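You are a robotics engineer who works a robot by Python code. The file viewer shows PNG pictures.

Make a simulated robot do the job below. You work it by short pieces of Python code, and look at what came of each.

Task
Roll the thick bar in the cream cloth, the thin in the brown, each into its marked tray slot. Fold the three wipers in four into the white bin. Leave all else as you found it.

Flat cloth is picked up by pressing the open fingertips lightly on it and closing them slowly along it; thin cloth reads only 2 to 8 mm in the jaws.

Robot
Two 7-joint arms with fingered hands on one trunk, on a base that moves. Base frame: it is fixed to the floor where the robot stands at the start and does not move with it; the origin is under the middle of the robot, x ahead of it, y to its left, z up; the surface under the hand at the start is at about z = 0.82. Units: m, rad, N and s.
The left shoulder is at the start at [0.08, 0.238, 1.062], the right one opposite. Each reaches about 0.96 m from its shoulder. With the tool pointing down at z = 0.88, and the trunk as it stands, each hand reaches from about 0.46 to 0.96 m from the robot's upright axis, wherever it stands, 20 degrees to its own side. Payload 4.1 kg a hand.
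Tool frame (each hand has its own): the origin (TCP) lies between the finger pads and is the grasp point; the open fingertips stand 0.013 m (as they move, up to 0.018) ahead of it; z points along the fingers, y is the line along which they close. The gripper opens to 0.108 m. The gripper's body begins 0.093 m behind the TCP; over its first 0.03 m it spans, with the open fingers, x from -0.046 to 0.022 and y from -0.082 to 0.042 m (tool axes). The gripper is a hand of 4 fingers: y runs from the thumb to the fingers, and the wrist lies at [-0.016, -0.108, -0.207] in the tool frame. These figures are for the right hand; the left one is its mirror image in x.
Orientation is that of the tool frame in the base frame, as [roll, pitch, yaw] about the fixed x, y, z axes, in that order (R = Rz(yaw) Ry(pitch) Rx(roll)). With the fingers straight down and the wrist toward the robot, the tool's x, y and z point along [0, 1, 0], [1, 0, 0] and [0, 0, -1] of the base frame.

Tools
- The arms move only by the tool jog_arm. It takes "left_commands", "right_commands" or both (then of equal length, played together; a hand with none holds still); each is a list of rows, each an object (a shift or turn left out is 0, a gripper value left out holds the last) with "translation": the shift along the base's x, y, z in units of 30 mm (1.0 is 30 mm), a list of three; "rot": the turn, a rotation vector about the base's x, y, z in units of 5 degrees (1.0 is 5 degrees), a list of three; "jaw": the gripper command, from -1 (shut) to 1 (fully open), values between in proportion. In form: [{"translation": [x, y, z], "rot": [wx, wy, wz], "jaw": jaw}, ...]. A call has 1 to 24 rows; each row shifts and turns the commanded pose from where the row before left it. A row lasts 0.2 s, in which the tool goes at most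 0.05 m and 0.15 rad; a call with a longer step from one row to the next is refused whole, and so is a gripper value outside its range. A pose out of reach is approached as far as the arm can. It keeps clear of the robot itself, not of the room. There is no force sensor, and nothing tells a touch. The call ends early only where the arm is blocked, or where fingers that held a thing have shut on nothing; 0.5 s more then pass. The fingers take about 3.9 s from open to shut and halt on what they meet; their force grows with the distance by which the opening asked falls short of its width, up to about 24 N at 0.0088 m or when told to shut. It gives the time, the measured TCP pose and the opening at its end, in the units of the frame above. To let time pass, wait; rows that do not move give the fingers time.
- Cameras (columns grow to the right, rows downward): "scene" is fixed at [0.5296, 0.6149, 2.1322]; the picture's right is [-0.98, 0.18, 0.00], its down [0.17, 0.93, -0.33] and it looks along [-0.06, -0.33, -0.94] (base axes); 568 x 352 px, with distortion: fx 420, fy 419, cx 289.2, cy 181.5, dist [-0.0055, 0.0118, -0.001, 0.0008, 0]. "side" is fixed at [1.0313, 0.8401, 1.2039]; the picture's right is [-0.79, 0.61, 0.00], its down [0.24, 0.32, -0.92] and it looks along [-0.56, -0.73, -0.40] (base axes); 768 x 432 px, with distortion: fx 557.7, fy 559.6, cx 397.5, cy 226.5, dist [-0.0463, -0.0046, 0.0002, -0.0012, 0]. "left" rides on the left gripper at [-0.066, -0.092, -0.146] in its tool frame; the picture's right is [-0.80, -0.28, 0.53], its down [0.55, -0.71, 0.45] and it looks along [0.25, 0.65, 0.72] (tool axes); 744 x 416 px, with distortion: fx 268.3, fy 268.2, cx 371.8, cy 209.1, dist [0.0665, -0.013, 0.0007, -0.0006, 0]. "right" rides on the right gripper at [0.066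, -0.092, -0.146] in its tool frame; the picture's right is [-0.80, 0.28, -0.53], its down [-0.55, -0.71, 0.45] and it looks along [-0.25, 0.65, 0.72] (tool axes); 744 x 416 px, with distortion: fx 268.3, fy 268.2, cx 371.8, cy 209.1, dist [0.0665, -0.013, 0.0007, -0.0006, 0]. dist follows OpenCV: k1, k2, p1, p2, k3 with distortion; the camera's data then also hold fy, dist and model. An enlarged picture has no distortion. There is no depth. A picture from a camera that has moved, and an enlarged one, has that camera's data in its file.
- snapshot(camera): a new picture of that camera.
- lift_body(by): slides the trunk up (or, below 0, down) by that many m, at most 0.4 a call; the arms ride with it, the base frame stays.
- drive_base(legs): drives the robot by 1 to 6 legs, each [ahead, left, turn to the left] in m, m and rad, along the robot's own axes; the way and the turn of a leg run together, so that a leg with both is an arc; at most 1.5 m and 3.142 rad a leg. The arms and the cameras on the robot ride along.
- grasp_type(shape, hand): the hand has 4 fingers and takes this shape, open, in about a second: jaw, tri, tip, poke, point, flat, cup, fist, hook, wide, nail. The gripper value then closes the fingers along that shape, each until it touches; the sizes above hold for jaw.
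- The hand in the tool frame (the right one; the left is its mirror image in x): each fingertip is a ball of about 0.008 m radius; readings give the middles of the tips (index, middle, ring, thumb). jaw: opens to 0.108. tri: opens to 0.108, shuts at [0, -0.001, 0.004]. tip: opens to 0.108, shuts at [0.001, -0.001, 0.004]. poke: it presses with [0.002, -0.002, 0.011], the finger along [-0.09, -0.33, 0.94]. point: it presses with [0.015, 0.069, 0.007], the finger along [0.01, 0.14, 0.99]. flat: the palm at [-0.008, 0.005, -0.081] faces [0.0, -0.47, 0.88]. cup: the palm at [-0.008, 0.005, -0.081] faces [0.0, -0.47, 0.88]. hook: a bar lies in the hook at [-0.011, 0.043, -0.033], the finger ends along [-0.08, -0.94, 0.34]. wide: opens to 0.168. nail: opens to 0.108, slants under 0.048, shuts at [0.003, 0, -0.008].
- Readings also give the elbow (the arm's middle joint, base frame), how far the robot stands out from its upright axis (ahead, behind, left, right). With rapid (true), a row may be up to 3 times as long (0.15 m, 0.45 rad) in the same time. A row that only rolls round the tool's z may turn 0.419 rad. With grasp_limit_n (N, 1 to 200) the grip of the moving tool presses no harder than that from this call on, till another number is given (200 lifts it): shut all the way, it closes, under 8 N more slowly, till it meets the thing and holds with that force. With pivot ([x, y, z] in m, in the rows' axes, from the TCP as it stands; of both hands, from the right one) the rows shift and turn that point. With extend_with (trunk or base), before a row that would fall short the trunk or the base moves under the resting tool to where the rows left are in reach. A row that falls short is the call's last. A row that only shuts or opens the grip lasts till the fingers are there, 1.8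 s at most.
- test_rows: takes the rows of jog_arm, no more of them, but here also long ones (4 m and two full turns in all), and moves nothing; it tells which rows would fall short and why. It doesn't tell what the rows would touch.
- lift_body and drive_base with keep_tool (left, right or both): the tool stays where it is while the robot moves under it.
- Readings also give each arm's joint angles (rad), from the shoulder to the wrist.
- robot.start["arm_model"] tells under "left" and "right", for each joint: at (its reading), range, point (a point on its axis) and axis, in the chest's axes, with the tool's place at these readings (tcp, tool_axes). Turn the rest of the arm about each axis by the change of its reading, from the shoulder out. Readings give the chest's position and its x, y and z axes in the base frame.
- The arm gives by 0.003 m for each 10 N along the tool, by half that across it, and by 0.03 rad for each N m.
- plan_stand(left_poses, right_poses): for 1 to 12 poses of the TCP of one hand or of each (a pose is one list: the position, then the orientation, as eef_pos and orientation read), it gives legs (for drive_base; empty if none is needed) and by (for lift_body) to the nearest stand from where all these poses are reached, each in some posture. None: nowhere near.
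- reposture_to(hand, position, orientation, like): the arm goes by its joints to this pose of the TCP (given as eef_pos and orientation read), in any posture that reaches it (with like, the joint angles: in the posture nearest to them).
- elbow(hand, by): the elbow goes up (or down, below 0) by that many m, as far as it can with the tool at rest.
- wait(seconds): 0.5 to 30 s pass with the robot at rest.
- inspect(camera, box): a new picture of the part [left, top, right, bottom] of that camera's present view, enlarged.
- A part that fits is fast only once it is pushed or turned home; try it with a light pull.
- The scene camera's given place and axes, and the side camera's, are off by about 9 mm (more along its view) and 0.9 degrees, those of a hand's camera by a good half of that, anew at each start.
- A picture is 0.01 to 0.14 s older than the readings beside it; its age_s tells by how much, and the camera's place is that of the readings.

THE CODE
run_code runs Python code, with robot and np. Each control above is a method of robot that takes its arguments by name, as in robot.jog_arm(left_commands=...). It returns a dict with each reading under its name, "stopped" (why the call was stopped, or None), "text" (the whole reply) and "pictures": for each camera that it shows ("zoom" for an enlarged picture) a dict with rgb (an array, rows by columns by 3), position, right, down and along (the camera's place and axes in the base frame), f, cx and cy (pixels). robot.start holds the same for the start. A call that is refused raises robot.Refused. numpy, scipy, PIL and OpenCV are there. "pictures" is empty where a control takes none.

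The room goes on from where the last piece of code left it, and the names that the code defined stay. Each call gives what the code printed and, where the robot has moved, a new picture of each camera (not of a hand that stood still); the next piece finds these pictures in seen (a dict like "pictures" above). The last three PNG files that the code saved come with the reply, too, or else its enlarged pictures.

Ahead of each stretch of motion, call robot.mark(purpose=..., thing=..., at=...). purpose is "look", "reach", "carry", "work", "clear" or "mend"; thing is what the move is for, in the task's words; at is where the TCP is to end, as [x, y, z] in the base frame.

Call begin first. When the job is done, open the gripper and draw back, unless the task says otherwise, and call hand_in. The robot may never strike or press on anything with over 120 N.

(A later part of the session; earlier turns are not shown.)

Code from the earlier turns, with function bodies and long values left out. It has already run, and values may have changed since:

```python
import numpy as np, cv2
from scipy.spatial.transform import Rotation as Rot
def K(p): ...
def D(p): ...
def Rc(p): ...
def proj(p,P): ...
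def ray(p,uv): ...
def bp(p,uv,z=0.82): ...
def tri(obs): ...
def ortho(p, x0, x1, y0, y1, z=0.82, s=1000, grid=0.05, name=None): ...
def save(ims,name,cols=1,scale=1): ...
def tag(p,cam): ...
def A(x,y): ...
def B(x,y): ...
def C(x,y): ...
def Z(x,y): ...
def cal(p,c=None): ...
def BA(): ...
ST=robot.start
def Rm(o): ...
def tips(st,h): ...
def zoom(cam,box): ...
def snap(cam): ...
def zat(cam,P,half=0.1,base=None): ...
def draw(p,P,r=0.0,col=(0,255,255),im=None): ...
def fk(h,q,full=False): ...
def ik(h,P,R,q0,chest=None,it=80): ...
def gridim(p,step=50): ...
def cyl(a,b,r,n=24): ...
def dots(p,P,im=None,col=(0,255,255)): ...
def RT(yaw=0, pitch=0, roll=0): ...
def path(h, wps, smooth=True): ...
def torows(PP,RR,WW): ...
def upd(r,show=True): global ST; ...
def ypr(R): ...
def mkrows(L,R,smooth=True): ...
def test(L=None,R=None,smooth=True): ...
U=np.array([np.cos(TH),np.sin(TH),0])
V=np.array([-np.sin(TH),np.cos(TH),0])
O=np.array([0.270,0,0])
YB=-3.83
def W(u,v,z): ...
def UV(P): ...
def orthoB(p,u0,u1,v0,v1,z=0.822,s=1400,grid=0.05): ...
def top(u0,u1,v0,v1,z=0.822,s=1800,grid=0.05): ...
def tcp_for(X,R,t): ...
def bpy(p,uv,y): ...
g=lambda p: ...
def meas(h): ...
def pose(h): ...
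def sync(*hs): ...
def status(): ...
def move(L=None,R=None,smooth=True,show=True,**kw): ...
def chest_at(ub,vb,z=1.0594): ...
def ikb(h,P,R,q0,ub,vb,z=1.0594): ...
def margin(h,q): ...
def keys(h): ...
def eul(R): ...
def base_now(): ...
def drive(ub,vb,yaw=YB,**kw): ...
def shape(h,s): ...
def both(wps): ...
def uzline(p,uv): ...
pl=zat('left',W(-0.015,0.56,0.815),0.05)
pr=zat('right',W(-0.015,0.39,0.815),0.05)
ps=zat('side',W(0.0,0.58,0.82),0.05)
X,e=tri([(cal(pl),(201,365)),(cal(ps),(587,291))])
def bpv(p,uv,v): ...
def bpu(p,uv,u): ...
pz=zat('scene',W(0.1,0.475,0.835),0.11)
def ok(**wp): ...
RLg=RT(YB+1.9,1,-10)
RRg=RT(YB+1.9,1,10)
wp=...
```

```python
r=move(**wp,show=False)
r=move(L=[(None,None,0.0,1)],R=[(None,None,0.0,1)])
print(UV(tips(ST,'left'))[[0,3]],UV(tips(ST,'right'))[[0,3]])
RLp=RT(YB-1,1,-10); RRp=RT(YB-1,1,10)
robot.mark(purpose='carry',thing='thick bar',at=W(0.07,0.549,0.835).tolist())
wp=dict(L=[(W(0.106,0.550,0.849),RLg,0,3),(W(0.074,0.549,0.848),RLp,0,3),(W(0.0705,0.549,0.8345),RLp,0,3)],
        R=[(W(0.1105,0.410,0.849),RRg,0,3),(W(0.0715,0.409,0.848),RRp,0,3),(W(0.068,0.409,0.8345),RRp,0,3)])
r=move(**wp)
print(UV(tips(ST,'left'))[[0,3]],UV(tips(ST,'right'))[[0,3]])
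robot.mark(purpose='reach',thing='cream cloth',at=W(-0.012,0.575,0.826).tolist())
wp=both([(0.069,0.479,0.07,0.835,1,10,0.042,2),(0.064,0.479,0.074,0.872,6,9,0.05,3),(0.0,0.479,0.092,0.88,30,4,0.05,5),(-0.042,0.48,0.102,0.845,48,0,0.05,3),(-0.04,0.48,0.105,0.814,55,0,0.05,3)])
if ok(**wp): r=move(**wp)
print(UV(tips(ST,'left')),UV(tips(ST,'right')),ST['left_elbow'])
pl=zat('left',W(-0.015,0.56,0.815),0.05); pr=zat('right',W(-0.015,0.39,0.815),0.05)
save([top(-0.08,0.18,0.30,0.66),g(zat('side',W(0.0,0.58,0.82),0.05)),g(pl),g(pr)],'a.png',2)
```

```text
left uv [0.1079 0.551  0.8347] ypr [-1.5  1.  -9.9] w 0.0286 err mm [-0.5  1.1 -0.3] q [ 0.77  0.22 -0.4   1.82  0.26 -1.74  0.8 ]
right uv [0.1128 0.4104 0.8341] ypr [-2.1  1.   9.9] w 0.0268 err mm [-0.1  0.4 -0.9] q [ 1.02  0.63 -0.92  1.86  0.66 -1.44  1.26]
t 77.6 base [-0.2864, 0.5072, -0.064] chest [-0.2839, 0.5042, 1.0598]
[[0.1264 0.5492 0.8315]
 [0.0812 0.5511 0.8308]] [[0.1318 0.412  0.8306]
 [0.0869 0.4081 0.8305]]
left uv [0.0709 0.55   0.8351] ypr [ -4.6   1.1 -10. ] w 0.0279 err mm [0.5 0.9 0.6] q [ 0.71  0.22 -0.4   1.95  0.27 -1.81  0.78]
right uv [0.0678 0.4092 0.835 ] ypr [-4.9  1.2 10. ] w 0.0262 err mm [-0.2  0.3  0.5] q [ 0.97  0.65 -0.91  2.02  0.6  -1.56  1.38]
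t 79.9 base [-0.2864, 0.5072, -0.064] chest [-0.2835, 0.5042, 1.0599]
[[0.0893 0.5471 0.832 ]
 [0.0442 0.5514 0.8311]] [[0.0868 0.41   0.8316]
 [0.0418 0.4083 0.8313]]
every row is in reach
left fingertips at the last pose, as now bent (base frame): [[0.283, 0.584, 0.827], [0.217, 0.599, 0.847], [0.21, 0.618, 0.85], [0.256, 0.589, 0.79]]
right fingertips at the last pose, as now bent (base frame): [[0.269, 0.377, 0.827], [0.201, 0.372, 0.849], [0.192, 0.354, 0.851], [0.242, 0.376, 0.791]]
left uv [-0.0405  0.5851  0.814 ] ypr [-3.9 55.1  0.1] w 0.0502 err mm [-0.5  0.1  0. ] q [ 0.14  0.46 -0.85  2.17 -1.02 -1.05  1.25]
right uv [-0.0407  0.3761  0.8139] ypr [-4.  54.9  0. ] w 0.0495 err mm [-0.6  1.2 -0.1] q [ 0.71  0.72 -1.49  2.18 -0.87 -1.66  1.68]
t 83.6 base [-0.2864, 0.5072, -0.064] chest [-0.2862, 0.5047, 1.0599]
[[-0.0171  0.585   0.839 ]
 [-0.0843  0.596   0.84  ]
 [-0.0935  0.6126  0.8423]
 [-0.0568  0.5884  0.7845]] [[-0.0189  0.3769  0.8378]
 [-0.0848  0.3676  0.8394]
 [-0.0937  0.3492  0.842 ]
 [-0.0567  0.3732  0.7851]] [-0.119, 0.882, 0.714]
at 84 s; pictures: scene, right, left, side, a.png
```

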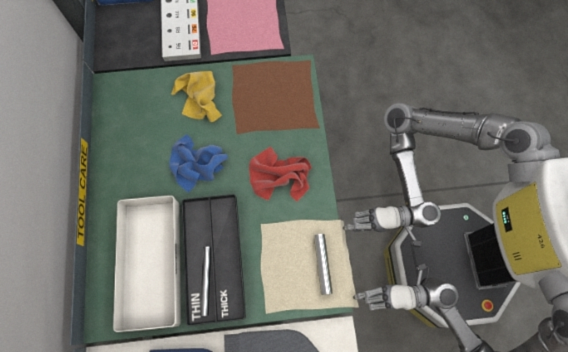

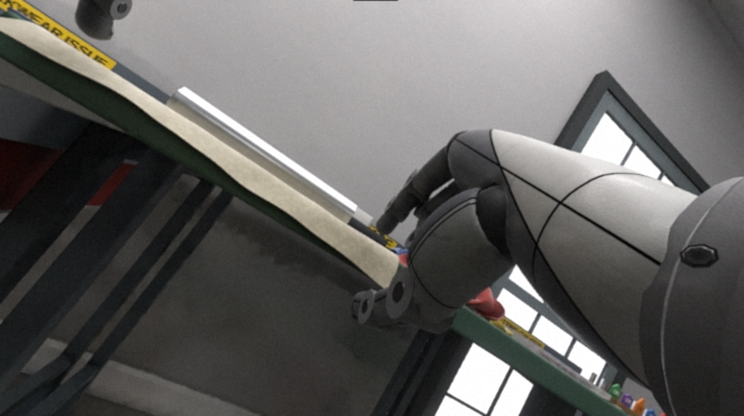

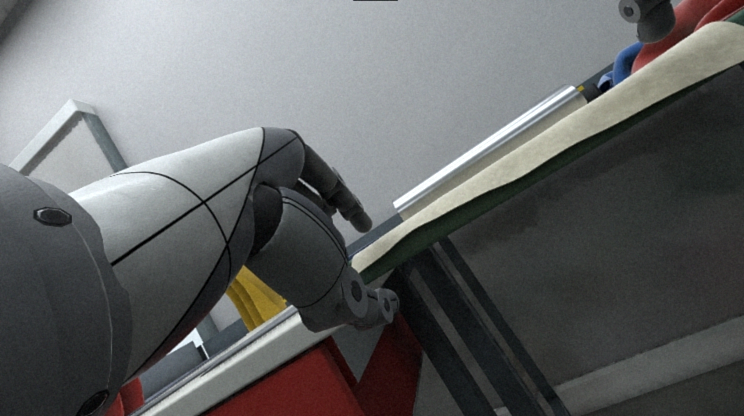

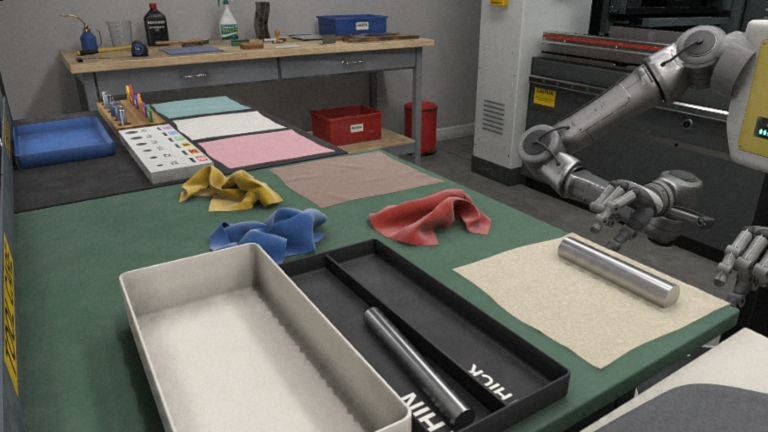

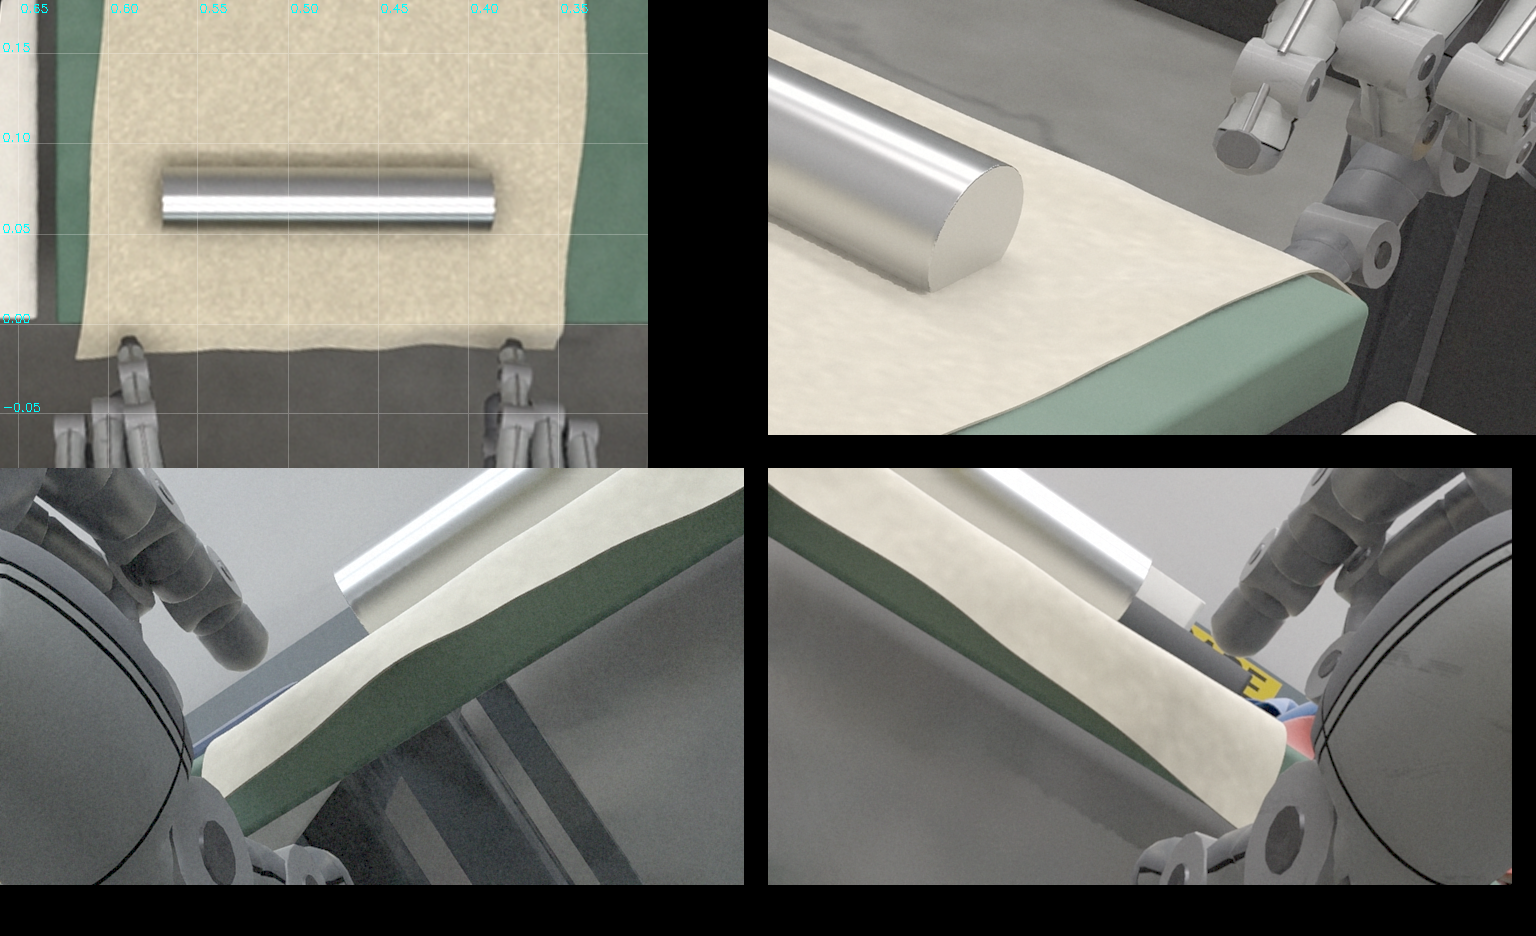

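```python
def by_thumb(u,v,z,R,w): return W(u,v,z)-R@np.array([0,-(w/2+0.0088),0.003])
R55=RT(YB,55)
wp=dict(L=[(by_thumb(-0.0115,0.583,0.787,R55,0.05),R55,0.05,4),(by_thumb(-0.0115,0.583,0.803,R55,0.04),R55,0.04,3),(by_thumb(-0.012,0.583,0.817,R55,0.02),R55,0.02,5)],
        R=[(by_thumb(-0.0115,0.377,0.786,R55,0.05),R55,0.05,4),(by_thumb(-0.0125,0.377,0.801,R55,0.04),R55,0.04,3),(by_thumb(-0.015,0.377,0.817,R55,0.02),R55,0.02,5)])
if ok(**wp): r=move(**wp)
print(UV(tips(ST,'left'))[[0,3]],UV(tips(ST,'right'))[[0,3]])
pl=zat('left',W(-0.012,0.57,0.822),0.04); pr=zat('right',W(-0.012,0.39,0.822),0.04)
save([top(-0.08,0.15,0.30,0.66),g(zat('side',W(0.0,0.58,0.82),0.04)),g(pl),g(pr)],'a.png',2)
```

```text
every row is in reach
left fingertips at the last pose, as now bent (base frame): [[0.328, 0.581, 0.858], [0.262, 0.595, 0.86], [0.254, 0.613, 0.862], [0.289, 0.586, 0.805]]
right fingertips at the last pose, as now bent (base frame): [[0.31, 0.375, 0.858], [0.244, 0.371, 0.86], [0.233, 0.354, 0.862], [0.272, 0.375, 0.805]]
left uv [-0.0038  0.5839  0.8343] ypr [-3.9 55.   0.1] w 0.0257 err mm [-0.1  1.   0.2] q [ 0.23  0.45 -0.81  2.14 -0.91 -1.07  1.2 ]
right uv [-0.007   0.3781  0.8345] ypr [-4.  54.9  0.1] w 0.0205 err mm [-0.2  1.1  0.4] q [ 0.77  0.73 -1.44  2.15 -0.78 -1.61  1.68]
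t 86.5 base [-0.2863, 0.5072, -0.064] chest [-0.286, 0.5046, 1.0595]
[[ 0.0064  0.5827  0.8446]
 [-0.0129  0.5852  0.8173]] [[ 0.0059  0.3792  0.8454]
 [-0.0144  0.378   0.8192]]
at 87 s; pictures: scene, right, left, side, a.png
```

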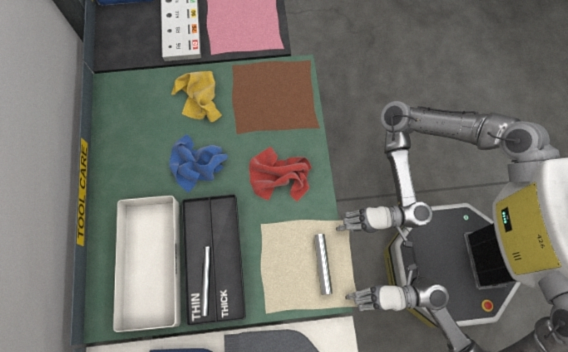

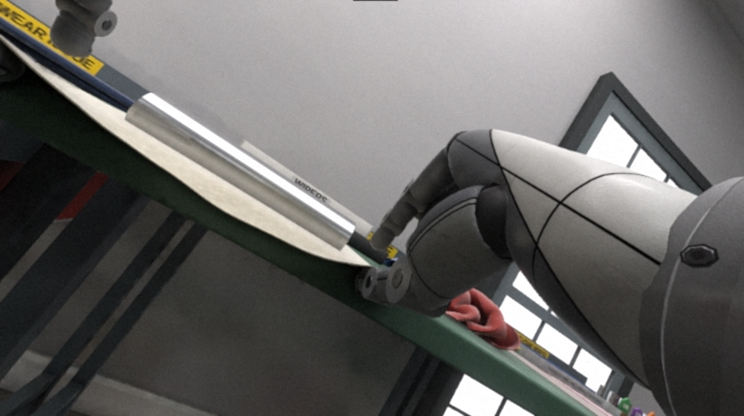

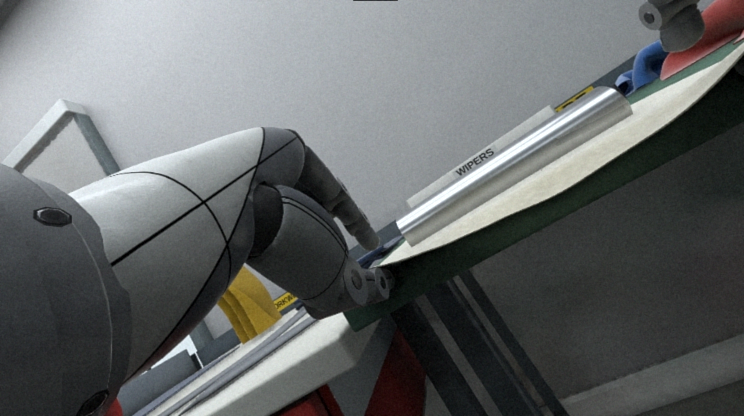

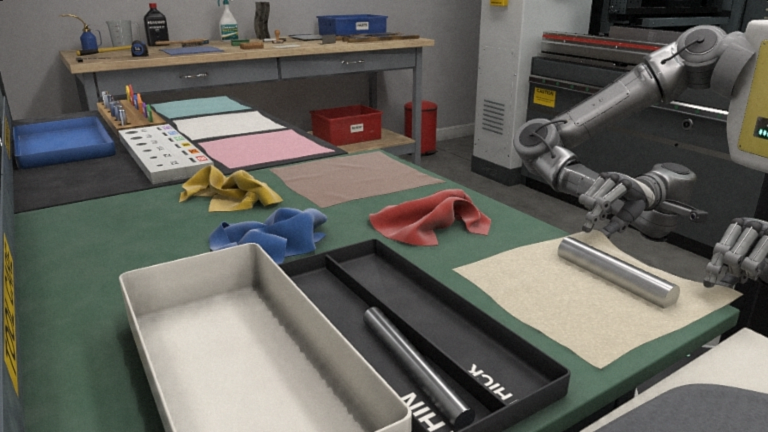

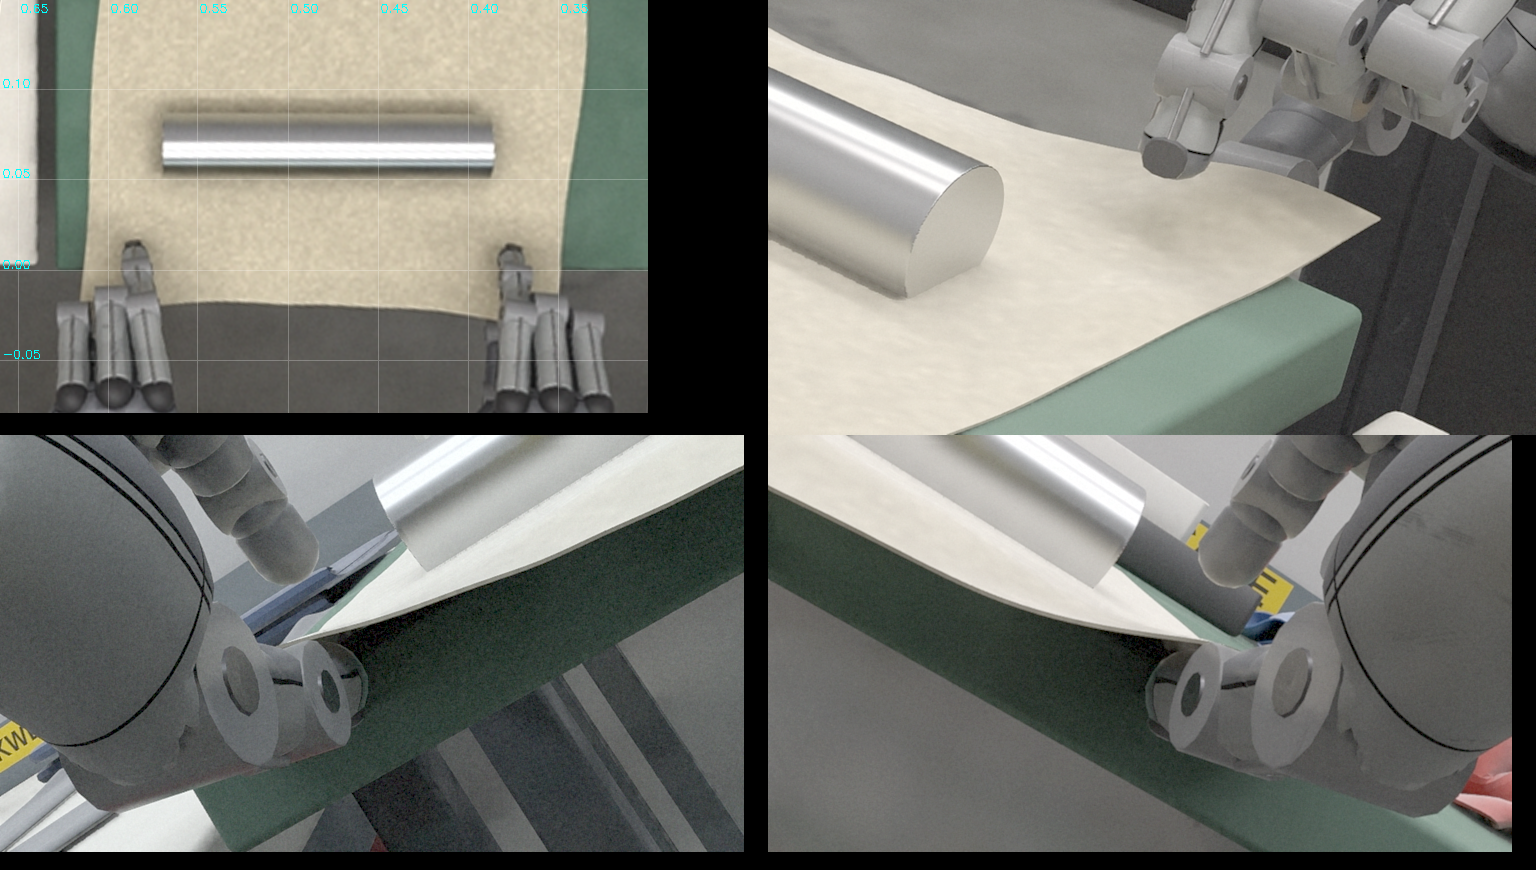

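```python
r=move(L=[(W(-0.008,0.583,0.831),R55,0.0,1),(None,None,0.0,5)],R=[(W(-0.012,0.377,0.831),R55,0.0,1),(None,None,0.0,5)],smooth=False)
print(UV(tips(ST,'left'))[[0,3]],UV(tips(ST,'right'))[[0,3]])
def involute(ub,zc,r,a0,Lf,al):
    # point of a string of length Lf from the flat's rear corner; al = direction in deg (0 back, 90 up, 180 ahead)
    a=np.radians(max(al,a0)); T=np.array([ub-r*np.sin(a),zc-r*np.cos(a)]); rem=Lf-r*(a-np.radians(a0))
    return T+rem*np.array([-np.cos(np.radians(al)),np.sin(np.radians(al))])
wp={}
for h,k,v,ubar,Lf in(('left','L',0.583,0.0705,0.061),('right','R',0.377,0.069,0.063)):
    w=[]
    for al,p,sl in((30,48,0),(60,28,0),(90,5,0),(120,-14,0.001),(150,-22,0.002)):
        q=involute(ubar,0.8335,0.018,53,Lf-sl,al); R=RT(YB,p)
        w.append((W(q[0],v,q[1])-R@np.array([0,0,0.004]),R,0.0,3))
    R=RT(YB,-25); w.append((by_thumb(ubar+0.015,v,0.858,R,0.001),R,0.0,3))
    wp[k]=w; print([UV(x[0])[[0,2]].tolist() for x in w])
robot.mark(purpose='work',thing='cream cloth',at=wp['L'][-1][0].tolist())
if ok(**wp): r=move(**wp)
pl=zat('left',W(0.08,0.52,0.84),0.08); pr=zat('right',W(0.08,0.43,0.84),0.08)
save([top(-0.03,0.2,0.30,0.66),g(zat('side',W(0.08,0.53,0.84),0.07)),g(pl),g(pr)],'a.png',2)
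```

```text
left uv [-0.0088  0.5838  0.8312] ypr [-3.9 55.   0.1] w 0.009 err mm [-0.8  0.9  0.2] q [ 0.22  0.45 -0.81  2.14 -0.93 -1.06  1.2 ]
right uv [-0.0126  0.3773  0.8313] ypr [-4.  54.9  0.1] w 0.0 err mm [-0.6  0.3  0.3] q [ 0.76  0.73 -1.45  2.16 -0.79 -1.62  1.69]
t 88.4 base [-0.2864, 0.5072, -0.064] chest [-0.2863, 0.5046, 1.0595]
[[-0.0035  0.5809  0.8347]
 [-0.0125  0.5831  0.8213]] [[-0.0047  0.3782  0.8343]
 [-0.0125  0.378   0.8231]]
[[0.0003, 0.8558], [0.0236, 0.879], [0.0522, 0.8869], [0.0754, 0.8801], [0.0877, 0.8671], [0.0952, 0.8568]]
[[-0.0029, 0.8568], [0.0211, 0.8807], [0.0507, 0.8889], [0.0749, 0.8818], [0.0879, 0.8681], [0.0937, 0.8568]]
every row is in reach
left fingertips at the last pose, as now bent (base frame): [[0.408, 0.573, 0.851], [0.425, 0.583, 0.91], [0.428, 0.601, 0.919], [0.395, 0.575, 0.859]]
right fingertips at the last pose, as now bent (base frame): [[0.391, 0.372, 0.85], [0.407, 0.36, 0.908], [0.407, 0.342, 0.917], [0.38, 0.372, 0.857]]
left uv [0.0957 0.5831 0.8569] ypr [ -4.  -24.9   0.3] w 0.0 err mm [0.5 0.1 0.1] q [ 1.1   0.5  -0.66  1.57  0.96 -1.92  0.94]
right uv [0.0935 0.3781 0.857 ] ypr [ -3.8 -24.8  -0.3] w 0.0 err mm [-0.2  1.1  0.2] q [ 1.22  0.59 -0.88  1.59  1.13 -1.77  1.08]
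t 94.0 base [-0.2864, 0.5072, -0.064] chest [-0.2837, 0.5045, 1.0596]
at 98 s; pictures: scene, right, left, side, a.png
```

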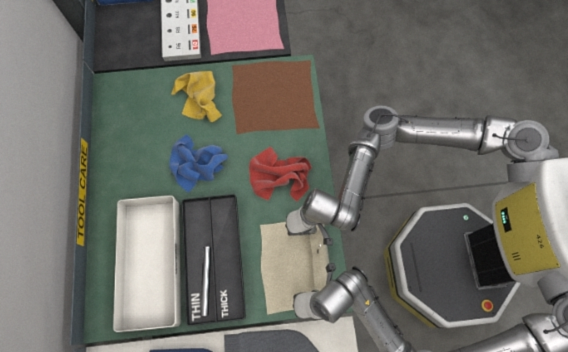

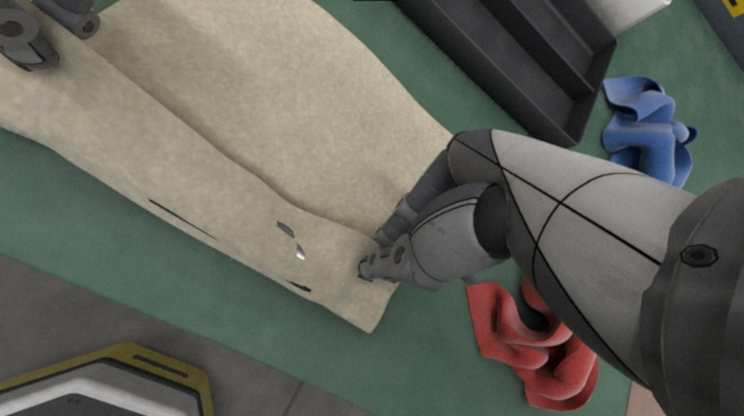

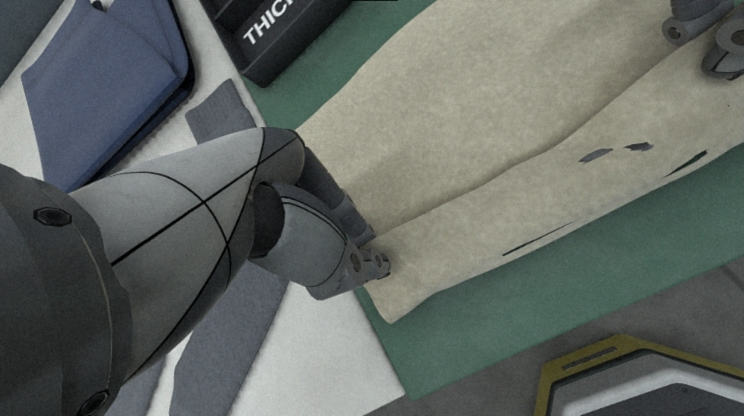

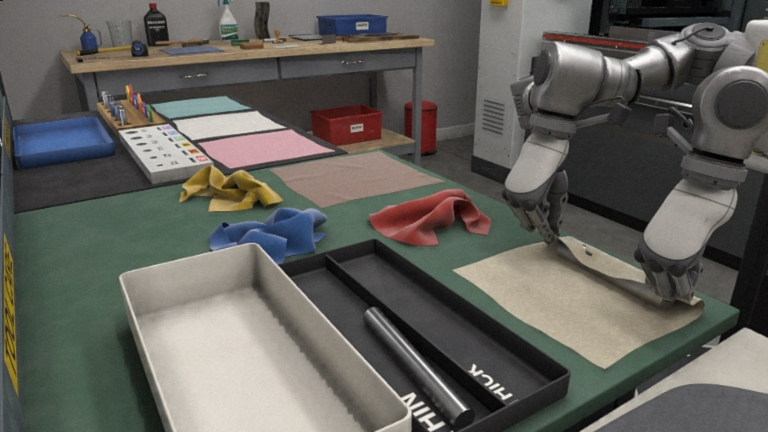

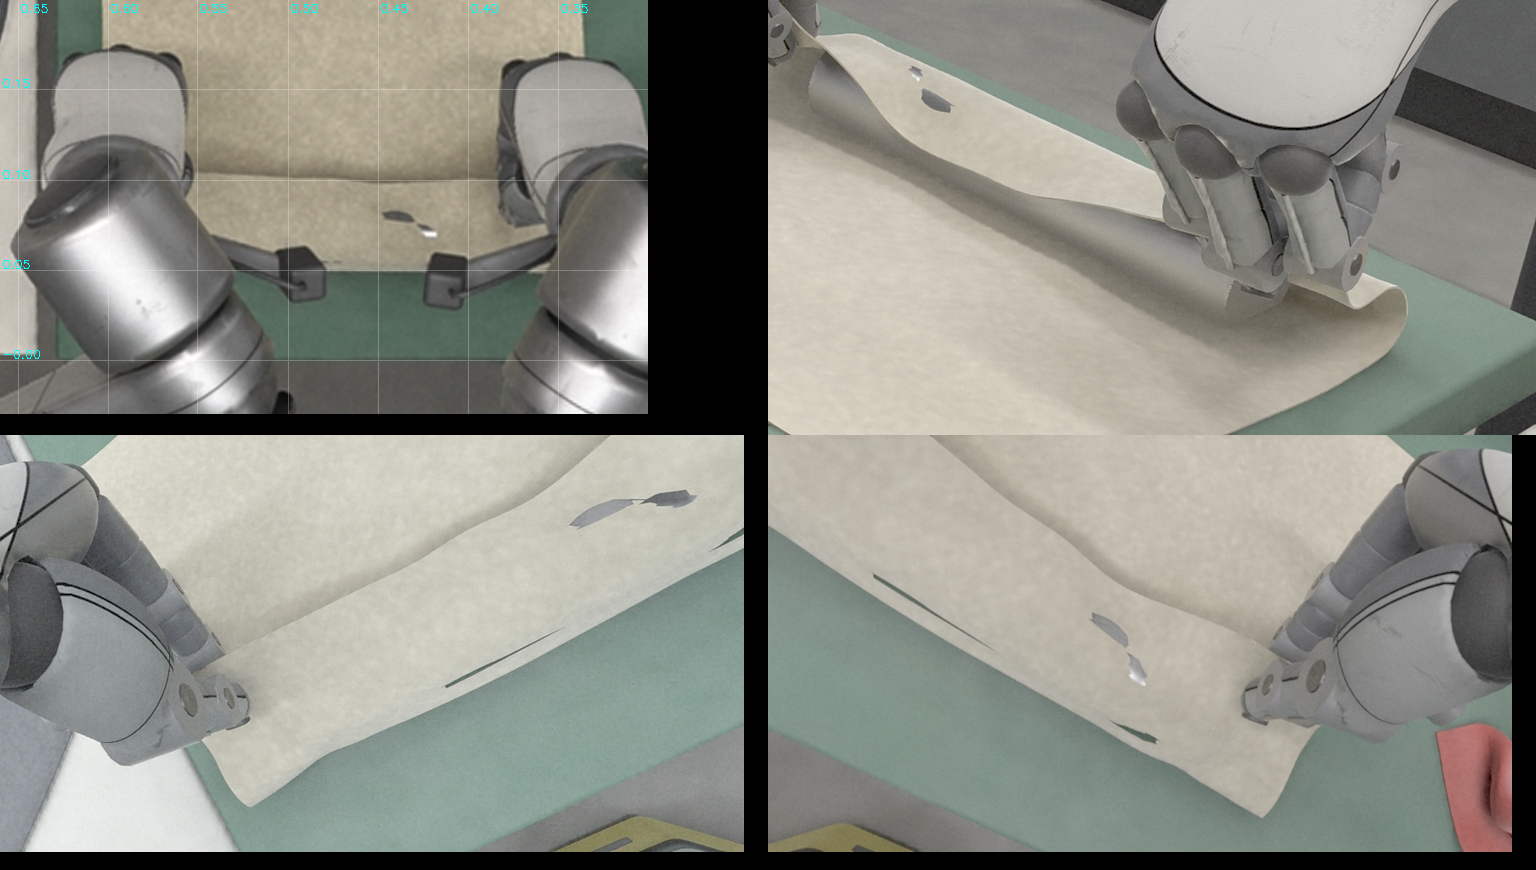

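```python
R=RT(YB,-25); wp={}
for h,k,v,ubar in(('left','L',0.583,0.0705),('right','R',0.377,0.069)):
    wp[k]=[(by_thumb(ubar+0.016,v,0.857,R,0.03),R,0.03,6),(by_thumb(ubar+0.022,v,0.872,R,0.035),R,0.035,2),(W(0.11,v,0.905),RT(YB,-8),0.044,3)]
robot.mark(purpose='clear',thing='cream cloth',at=wp['L'][-1][0].tolist())
r=move(**wp,smooth=False)
pl=zat('left',W(0.08,0.5,0.84),0.08); pr=zat('right',W(0.08,0.45,0.84),0.08)
save([top(-0.03,0.2,0.30,0.66),g(zat('side',W(0.08,0.5,0.84),0.07)),g(pl),g(pr)],'a.png',2)
```

```text
left uv [0.1097 0.5827 0.9052] ypr [-3.9 -7.7  0.1] w 0.0394 err mm [-0.3 -0.3  0.2] q [ 1.14  0.64 -0.77  1.79  0.86 -1.76  1.07]
right uv [0.1098 0.3774 0.9054] ypr [-3.7 -7.7  0.1] w 0.044 err mm [-0.1  0.4  0.4] q [ 1.22  0.66 -0.88  1.78  0.92 -1.7   1.16]
t 101.5 base [-0.2864, 0.5072, -0.064] chest [-0.2842, 0.5045, 1.0594]
at 101 s; pictures: scene, right, left, side, a.png
```

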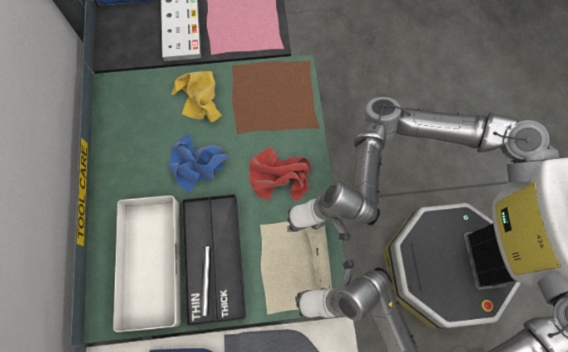

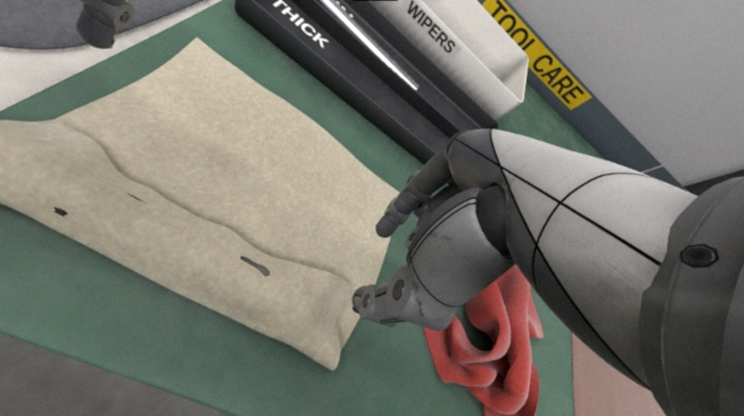

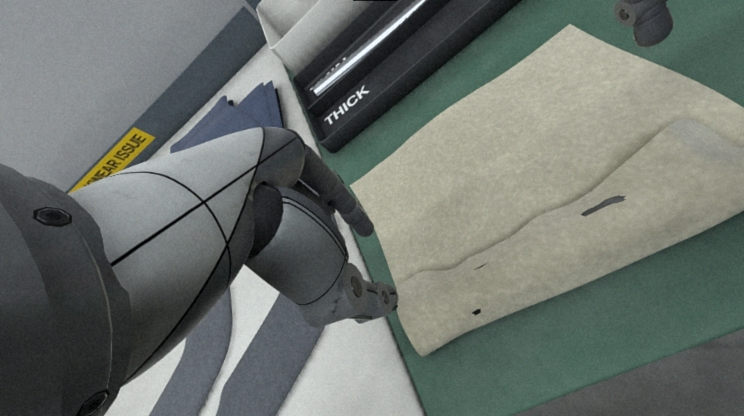

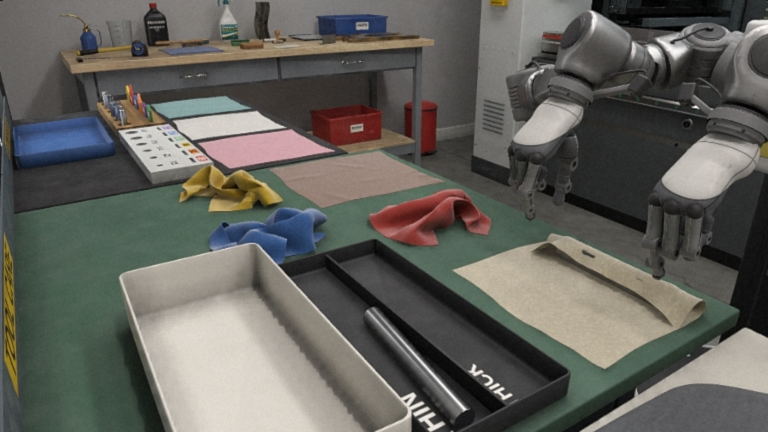

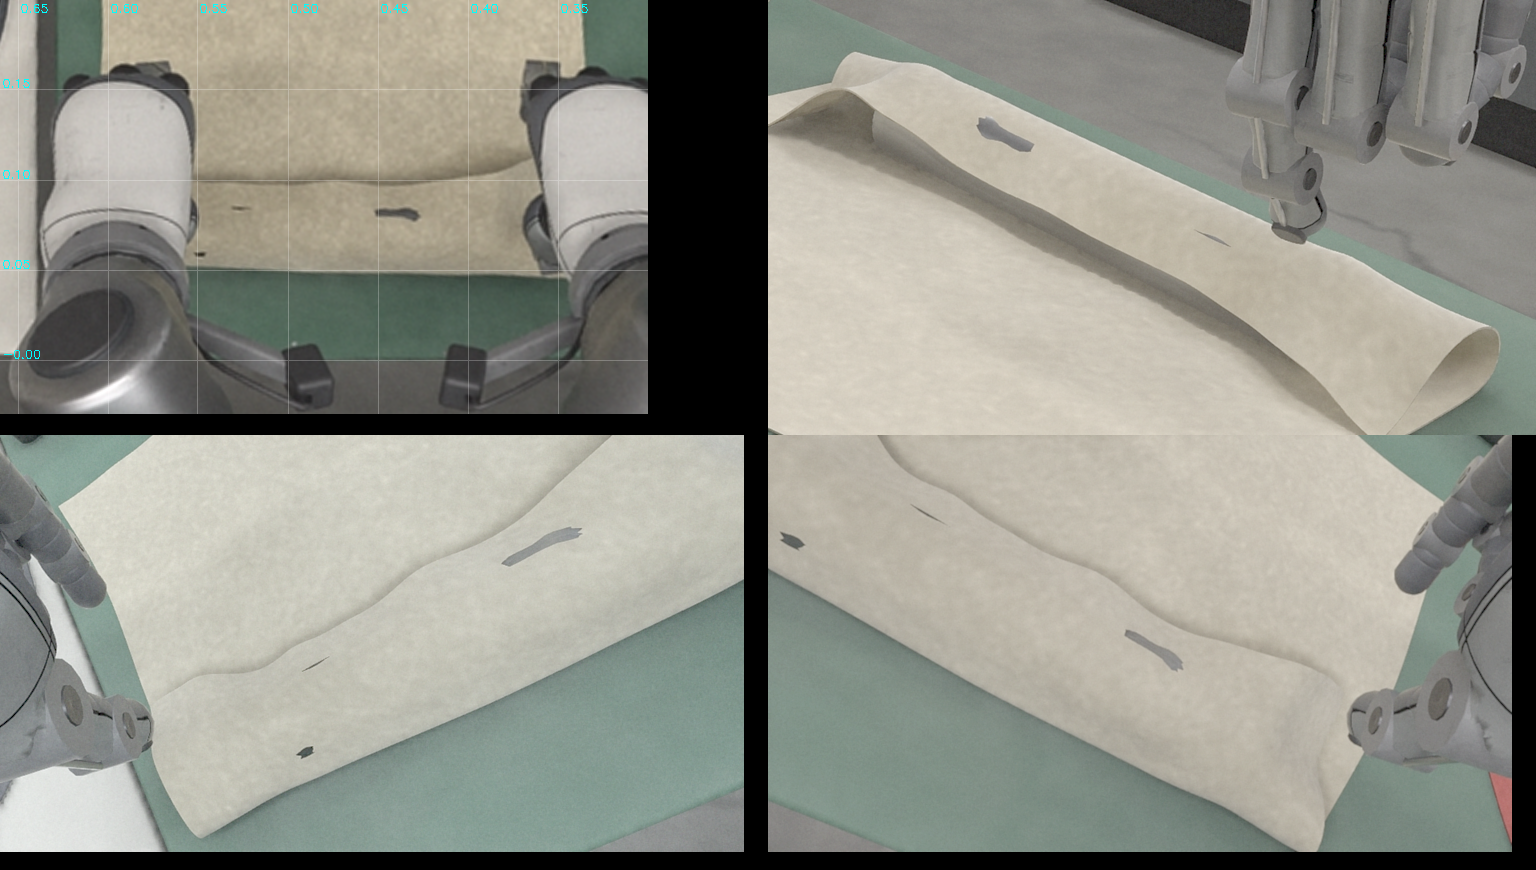

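```python
robot.mark(purpose='reach',thing='thick bar in the cream cloth',at=W(-0.02,0.50,0.79).tolist())
shape('left','flat')
r=move(L=[(W(-0.005,0.52,0.87),RT(YB-8,28),None,8)],R=[(W(0.10,0.30,0.92),RT(YB,0,15),0.05,8)])
print(ST['left_fingertips'],UV(tips(ST,'left')))
pr=zat('right',W(0.0,0.52,0.92),0.12)
save([g(zat('side',W(0.02,0.52,0.92),0.11)),g(pr),g(snap('left')),g(zat('scene',W(0.02,0.52,0.92),0.11))],'a.png',2)
```

```text
left uv [-0.0047  0.5199  0.8699] ypr [-11.6  27.8  -0.2] w 0.0 err mm [ 0.3 -0.1 -0.1] q [ 0.85  0.65 -1.09  2.34 -0.04 -1.66  1.32]
right uv [0.1001 0.2999 0.9204] ypr [-4.  -0.  14.8] w 0.0502 err mm [ 0.1 -0.2  0.4] q [ 0.98  0.88 -0.67  1.99  0.92 -1.46  1.17]
t 105.0 base [-0.2864, 0.5072, -0.064] chest [-0.2848, 0.5041, 1.0593]
[[-0.0127, 0.1038, -0.026], [0.011, 0.1152, -0.0214], [0.0353, 0.1054, -0.0268], [-0.0137, 0.054, -0.0305]] [[0.0725 0.4968 0.9414]
 [0.0878 0.5186 0.9426]
 [0.08   0.5442 0.9427]
 [0.0266 0.502  0.9221]]
at 105 s; pictures: scene, right, left, side, a.png
```

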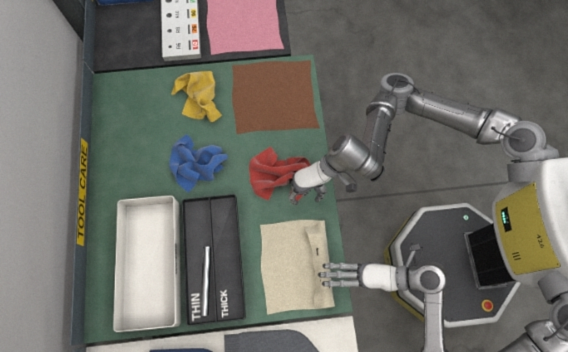

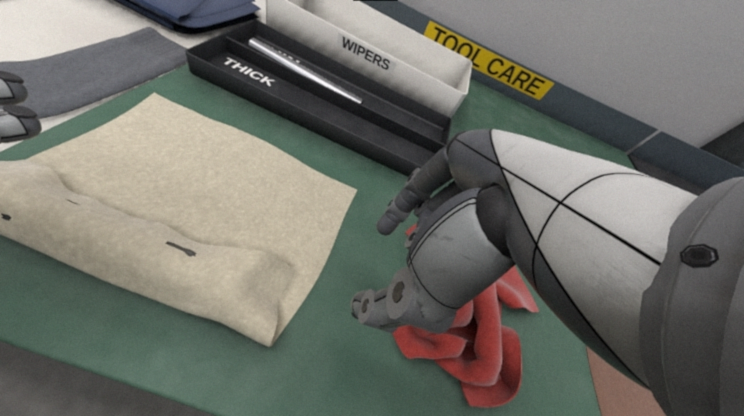

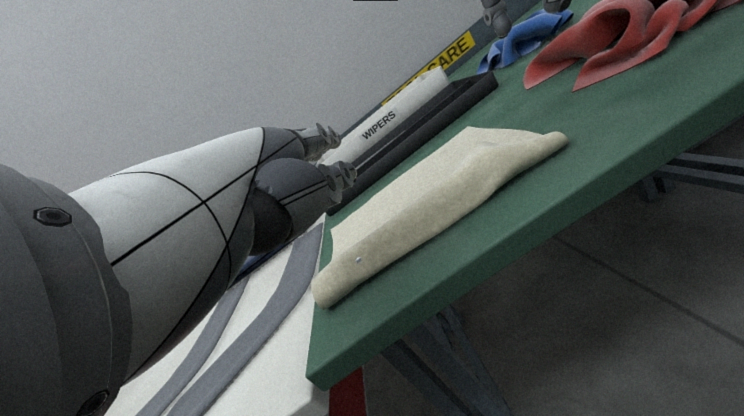

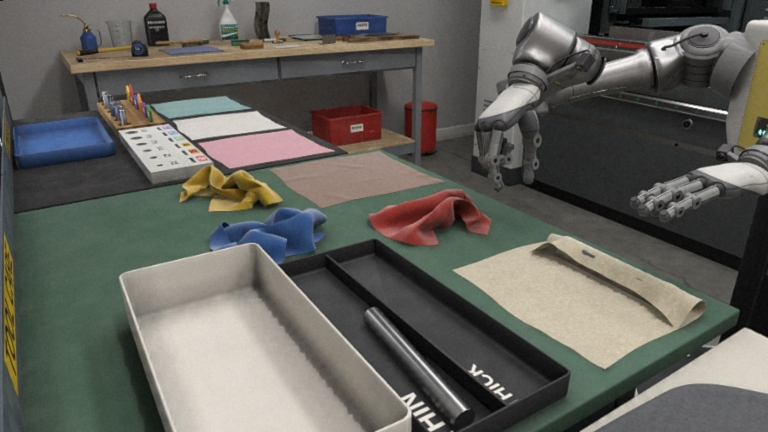

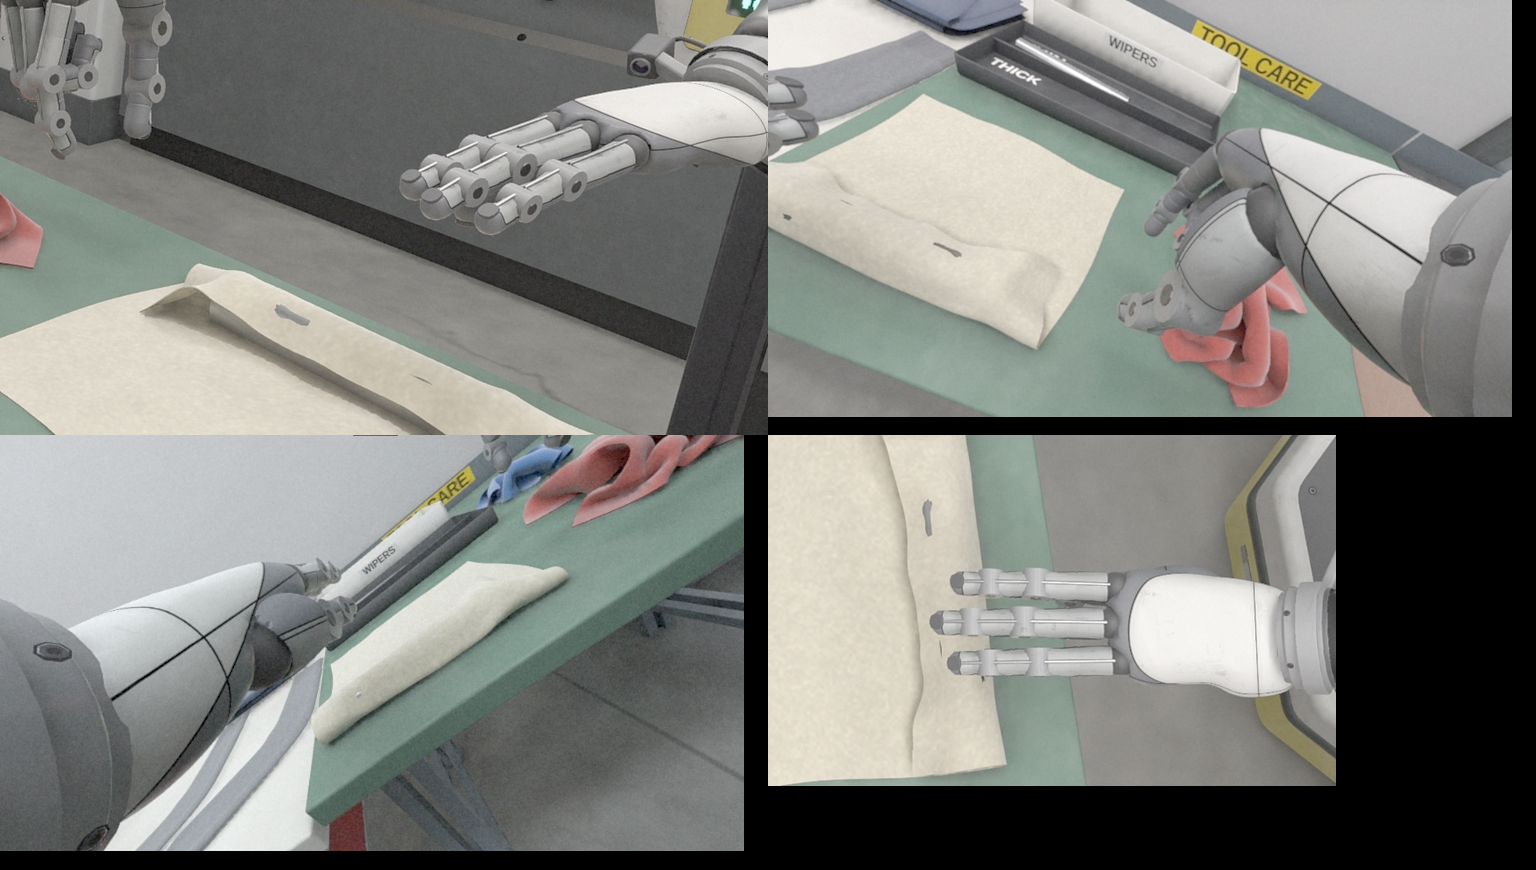

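```python
def RP(p,ln=0,yaw=None):
    return Rot.from_euler('z',YB if yaw is None else yaw,degrees=True).as_matrix()@Rot.from_euler('y',-p,degrees=True).as_matrix()@Rot.from_euler('x',ln,degrees=True).as_matrix()@RT(0)
def two(T,I,v,ln):
    # thumb centre T and index centre I as (u,z) -> TCP, R, opening
    T=np.array(T);I=np.array(I);d=I-T;p=np.degrees(np.arctan2(d[1],d[0]));R=RP(p,ln);m=(T+I)/2
    return W(m[0],v,m[1])-R@np.array([0,0,0.003]),R,np.linalg.norm(d)-0.016
def pol(c,r,ph): return np.array(c)+r*np.array([np.sin(np.radians(ph)),np.cos(np.radians(ph))])
def centre(ub,th,r=0.017,d=0.0105,z0=0.822):
    b=np.degrees(np.arccos(d/r)); hw=np.sqrt(r*r-d*d)
    if th<=b: return pol((ub+hw,z0),r,th-b)
    return np.array([ub+hw+r*np.radians(th-b),z0+r])
VC=0.479; UB={'left':0.068,'right':0.067}
HS=(('left','L',1),('right','R',-1))
r=move(L=[(W(0.03,0.545,0.90),RP(20,-8),None,3)],show=False)
shape('left','tip')
wp={}
for h,k,s in HS:
    c=centre(UB[h],0); P,R,w=two(pol(c,0.031,-92),pol(c,0.0305,54),VC+s*0.06,-s*12); print(UV(P),ypr(R),w)
    wp[k]=[(P+[0,0,0.035],R,0.056,9),(P,R,w,4)]
robot.mark(purpose='reach',thing='thick bar in the cream cloth',at=wp['L'][-1][0].tolist())
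if ok(**wp): r=move(**wp)
print(UV(tips(ST,'left'))[[0,3]],UV(tips(ST,'right'))[[0,3]])
def look4(u=0.09,v=0.479,z=0.84,h=0.07):
    save([top(u-0.1,u+0.13,v-0.18,v+0.18),g(zat('side',W(u,v+0.02,z),h)),g(zat('left',W(u,v,z),h+.01)),g(zat('right',W(u,v,z),h+.01))],'a.png',2)
look4()
```

```text
[0.0639 0.5396 0.8437] [ -7.8  19.2 -11.3] 0.04281292417234146
[0.0629 0.4184 0.8437] [ 0.1 19.2 11.3] 0.04281292417234146
every row is in reach
left fingertips at the last pose, as now bent (base frame): [[0.429, 0.53, 0.861], [0.353, 0.555, 0.884], [0.349, 0.574, 0.887], [0.315, 0.544, 0.821]]
right fingertips at the last pose, as now bent (base frame): [[0.392, 0.412, 0.851], [0.34, 0.395, 0.888], [0.334, 0.376, 0.892], [0.331, 0.413, 0.83]]
left uv [0.064  0.5404 0.8443] ypr [ -7.6  19.6 -11.3] w 0.0458 err mm [0.2 0.7 0.6] q [ 0.79  0.67 -0.91  2.14  0.19 -1.42  1.35]
right uv [0.0629 0.4194 0.8444] ypr [ 0.2 19.3 11.5] w 0.044 err mm [0.1 1.1 0.7] q [ 0.86  0.65 -0.98  2.12  0.19 -1.44  1.42]
t 110.3 base [-0.2864, 0.5072, -0.064] chest [-0.2848, 0.5048, 1.0594]
[[0.0919 0.5398 0.8502]
 [0.0366 0.5418 0.8311]] [[0.0917 0.4213 0.851 ]
 [0.0356 0.418  0.8316]]
at 110 s; pictures: scene, right, left, side, a.png
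```

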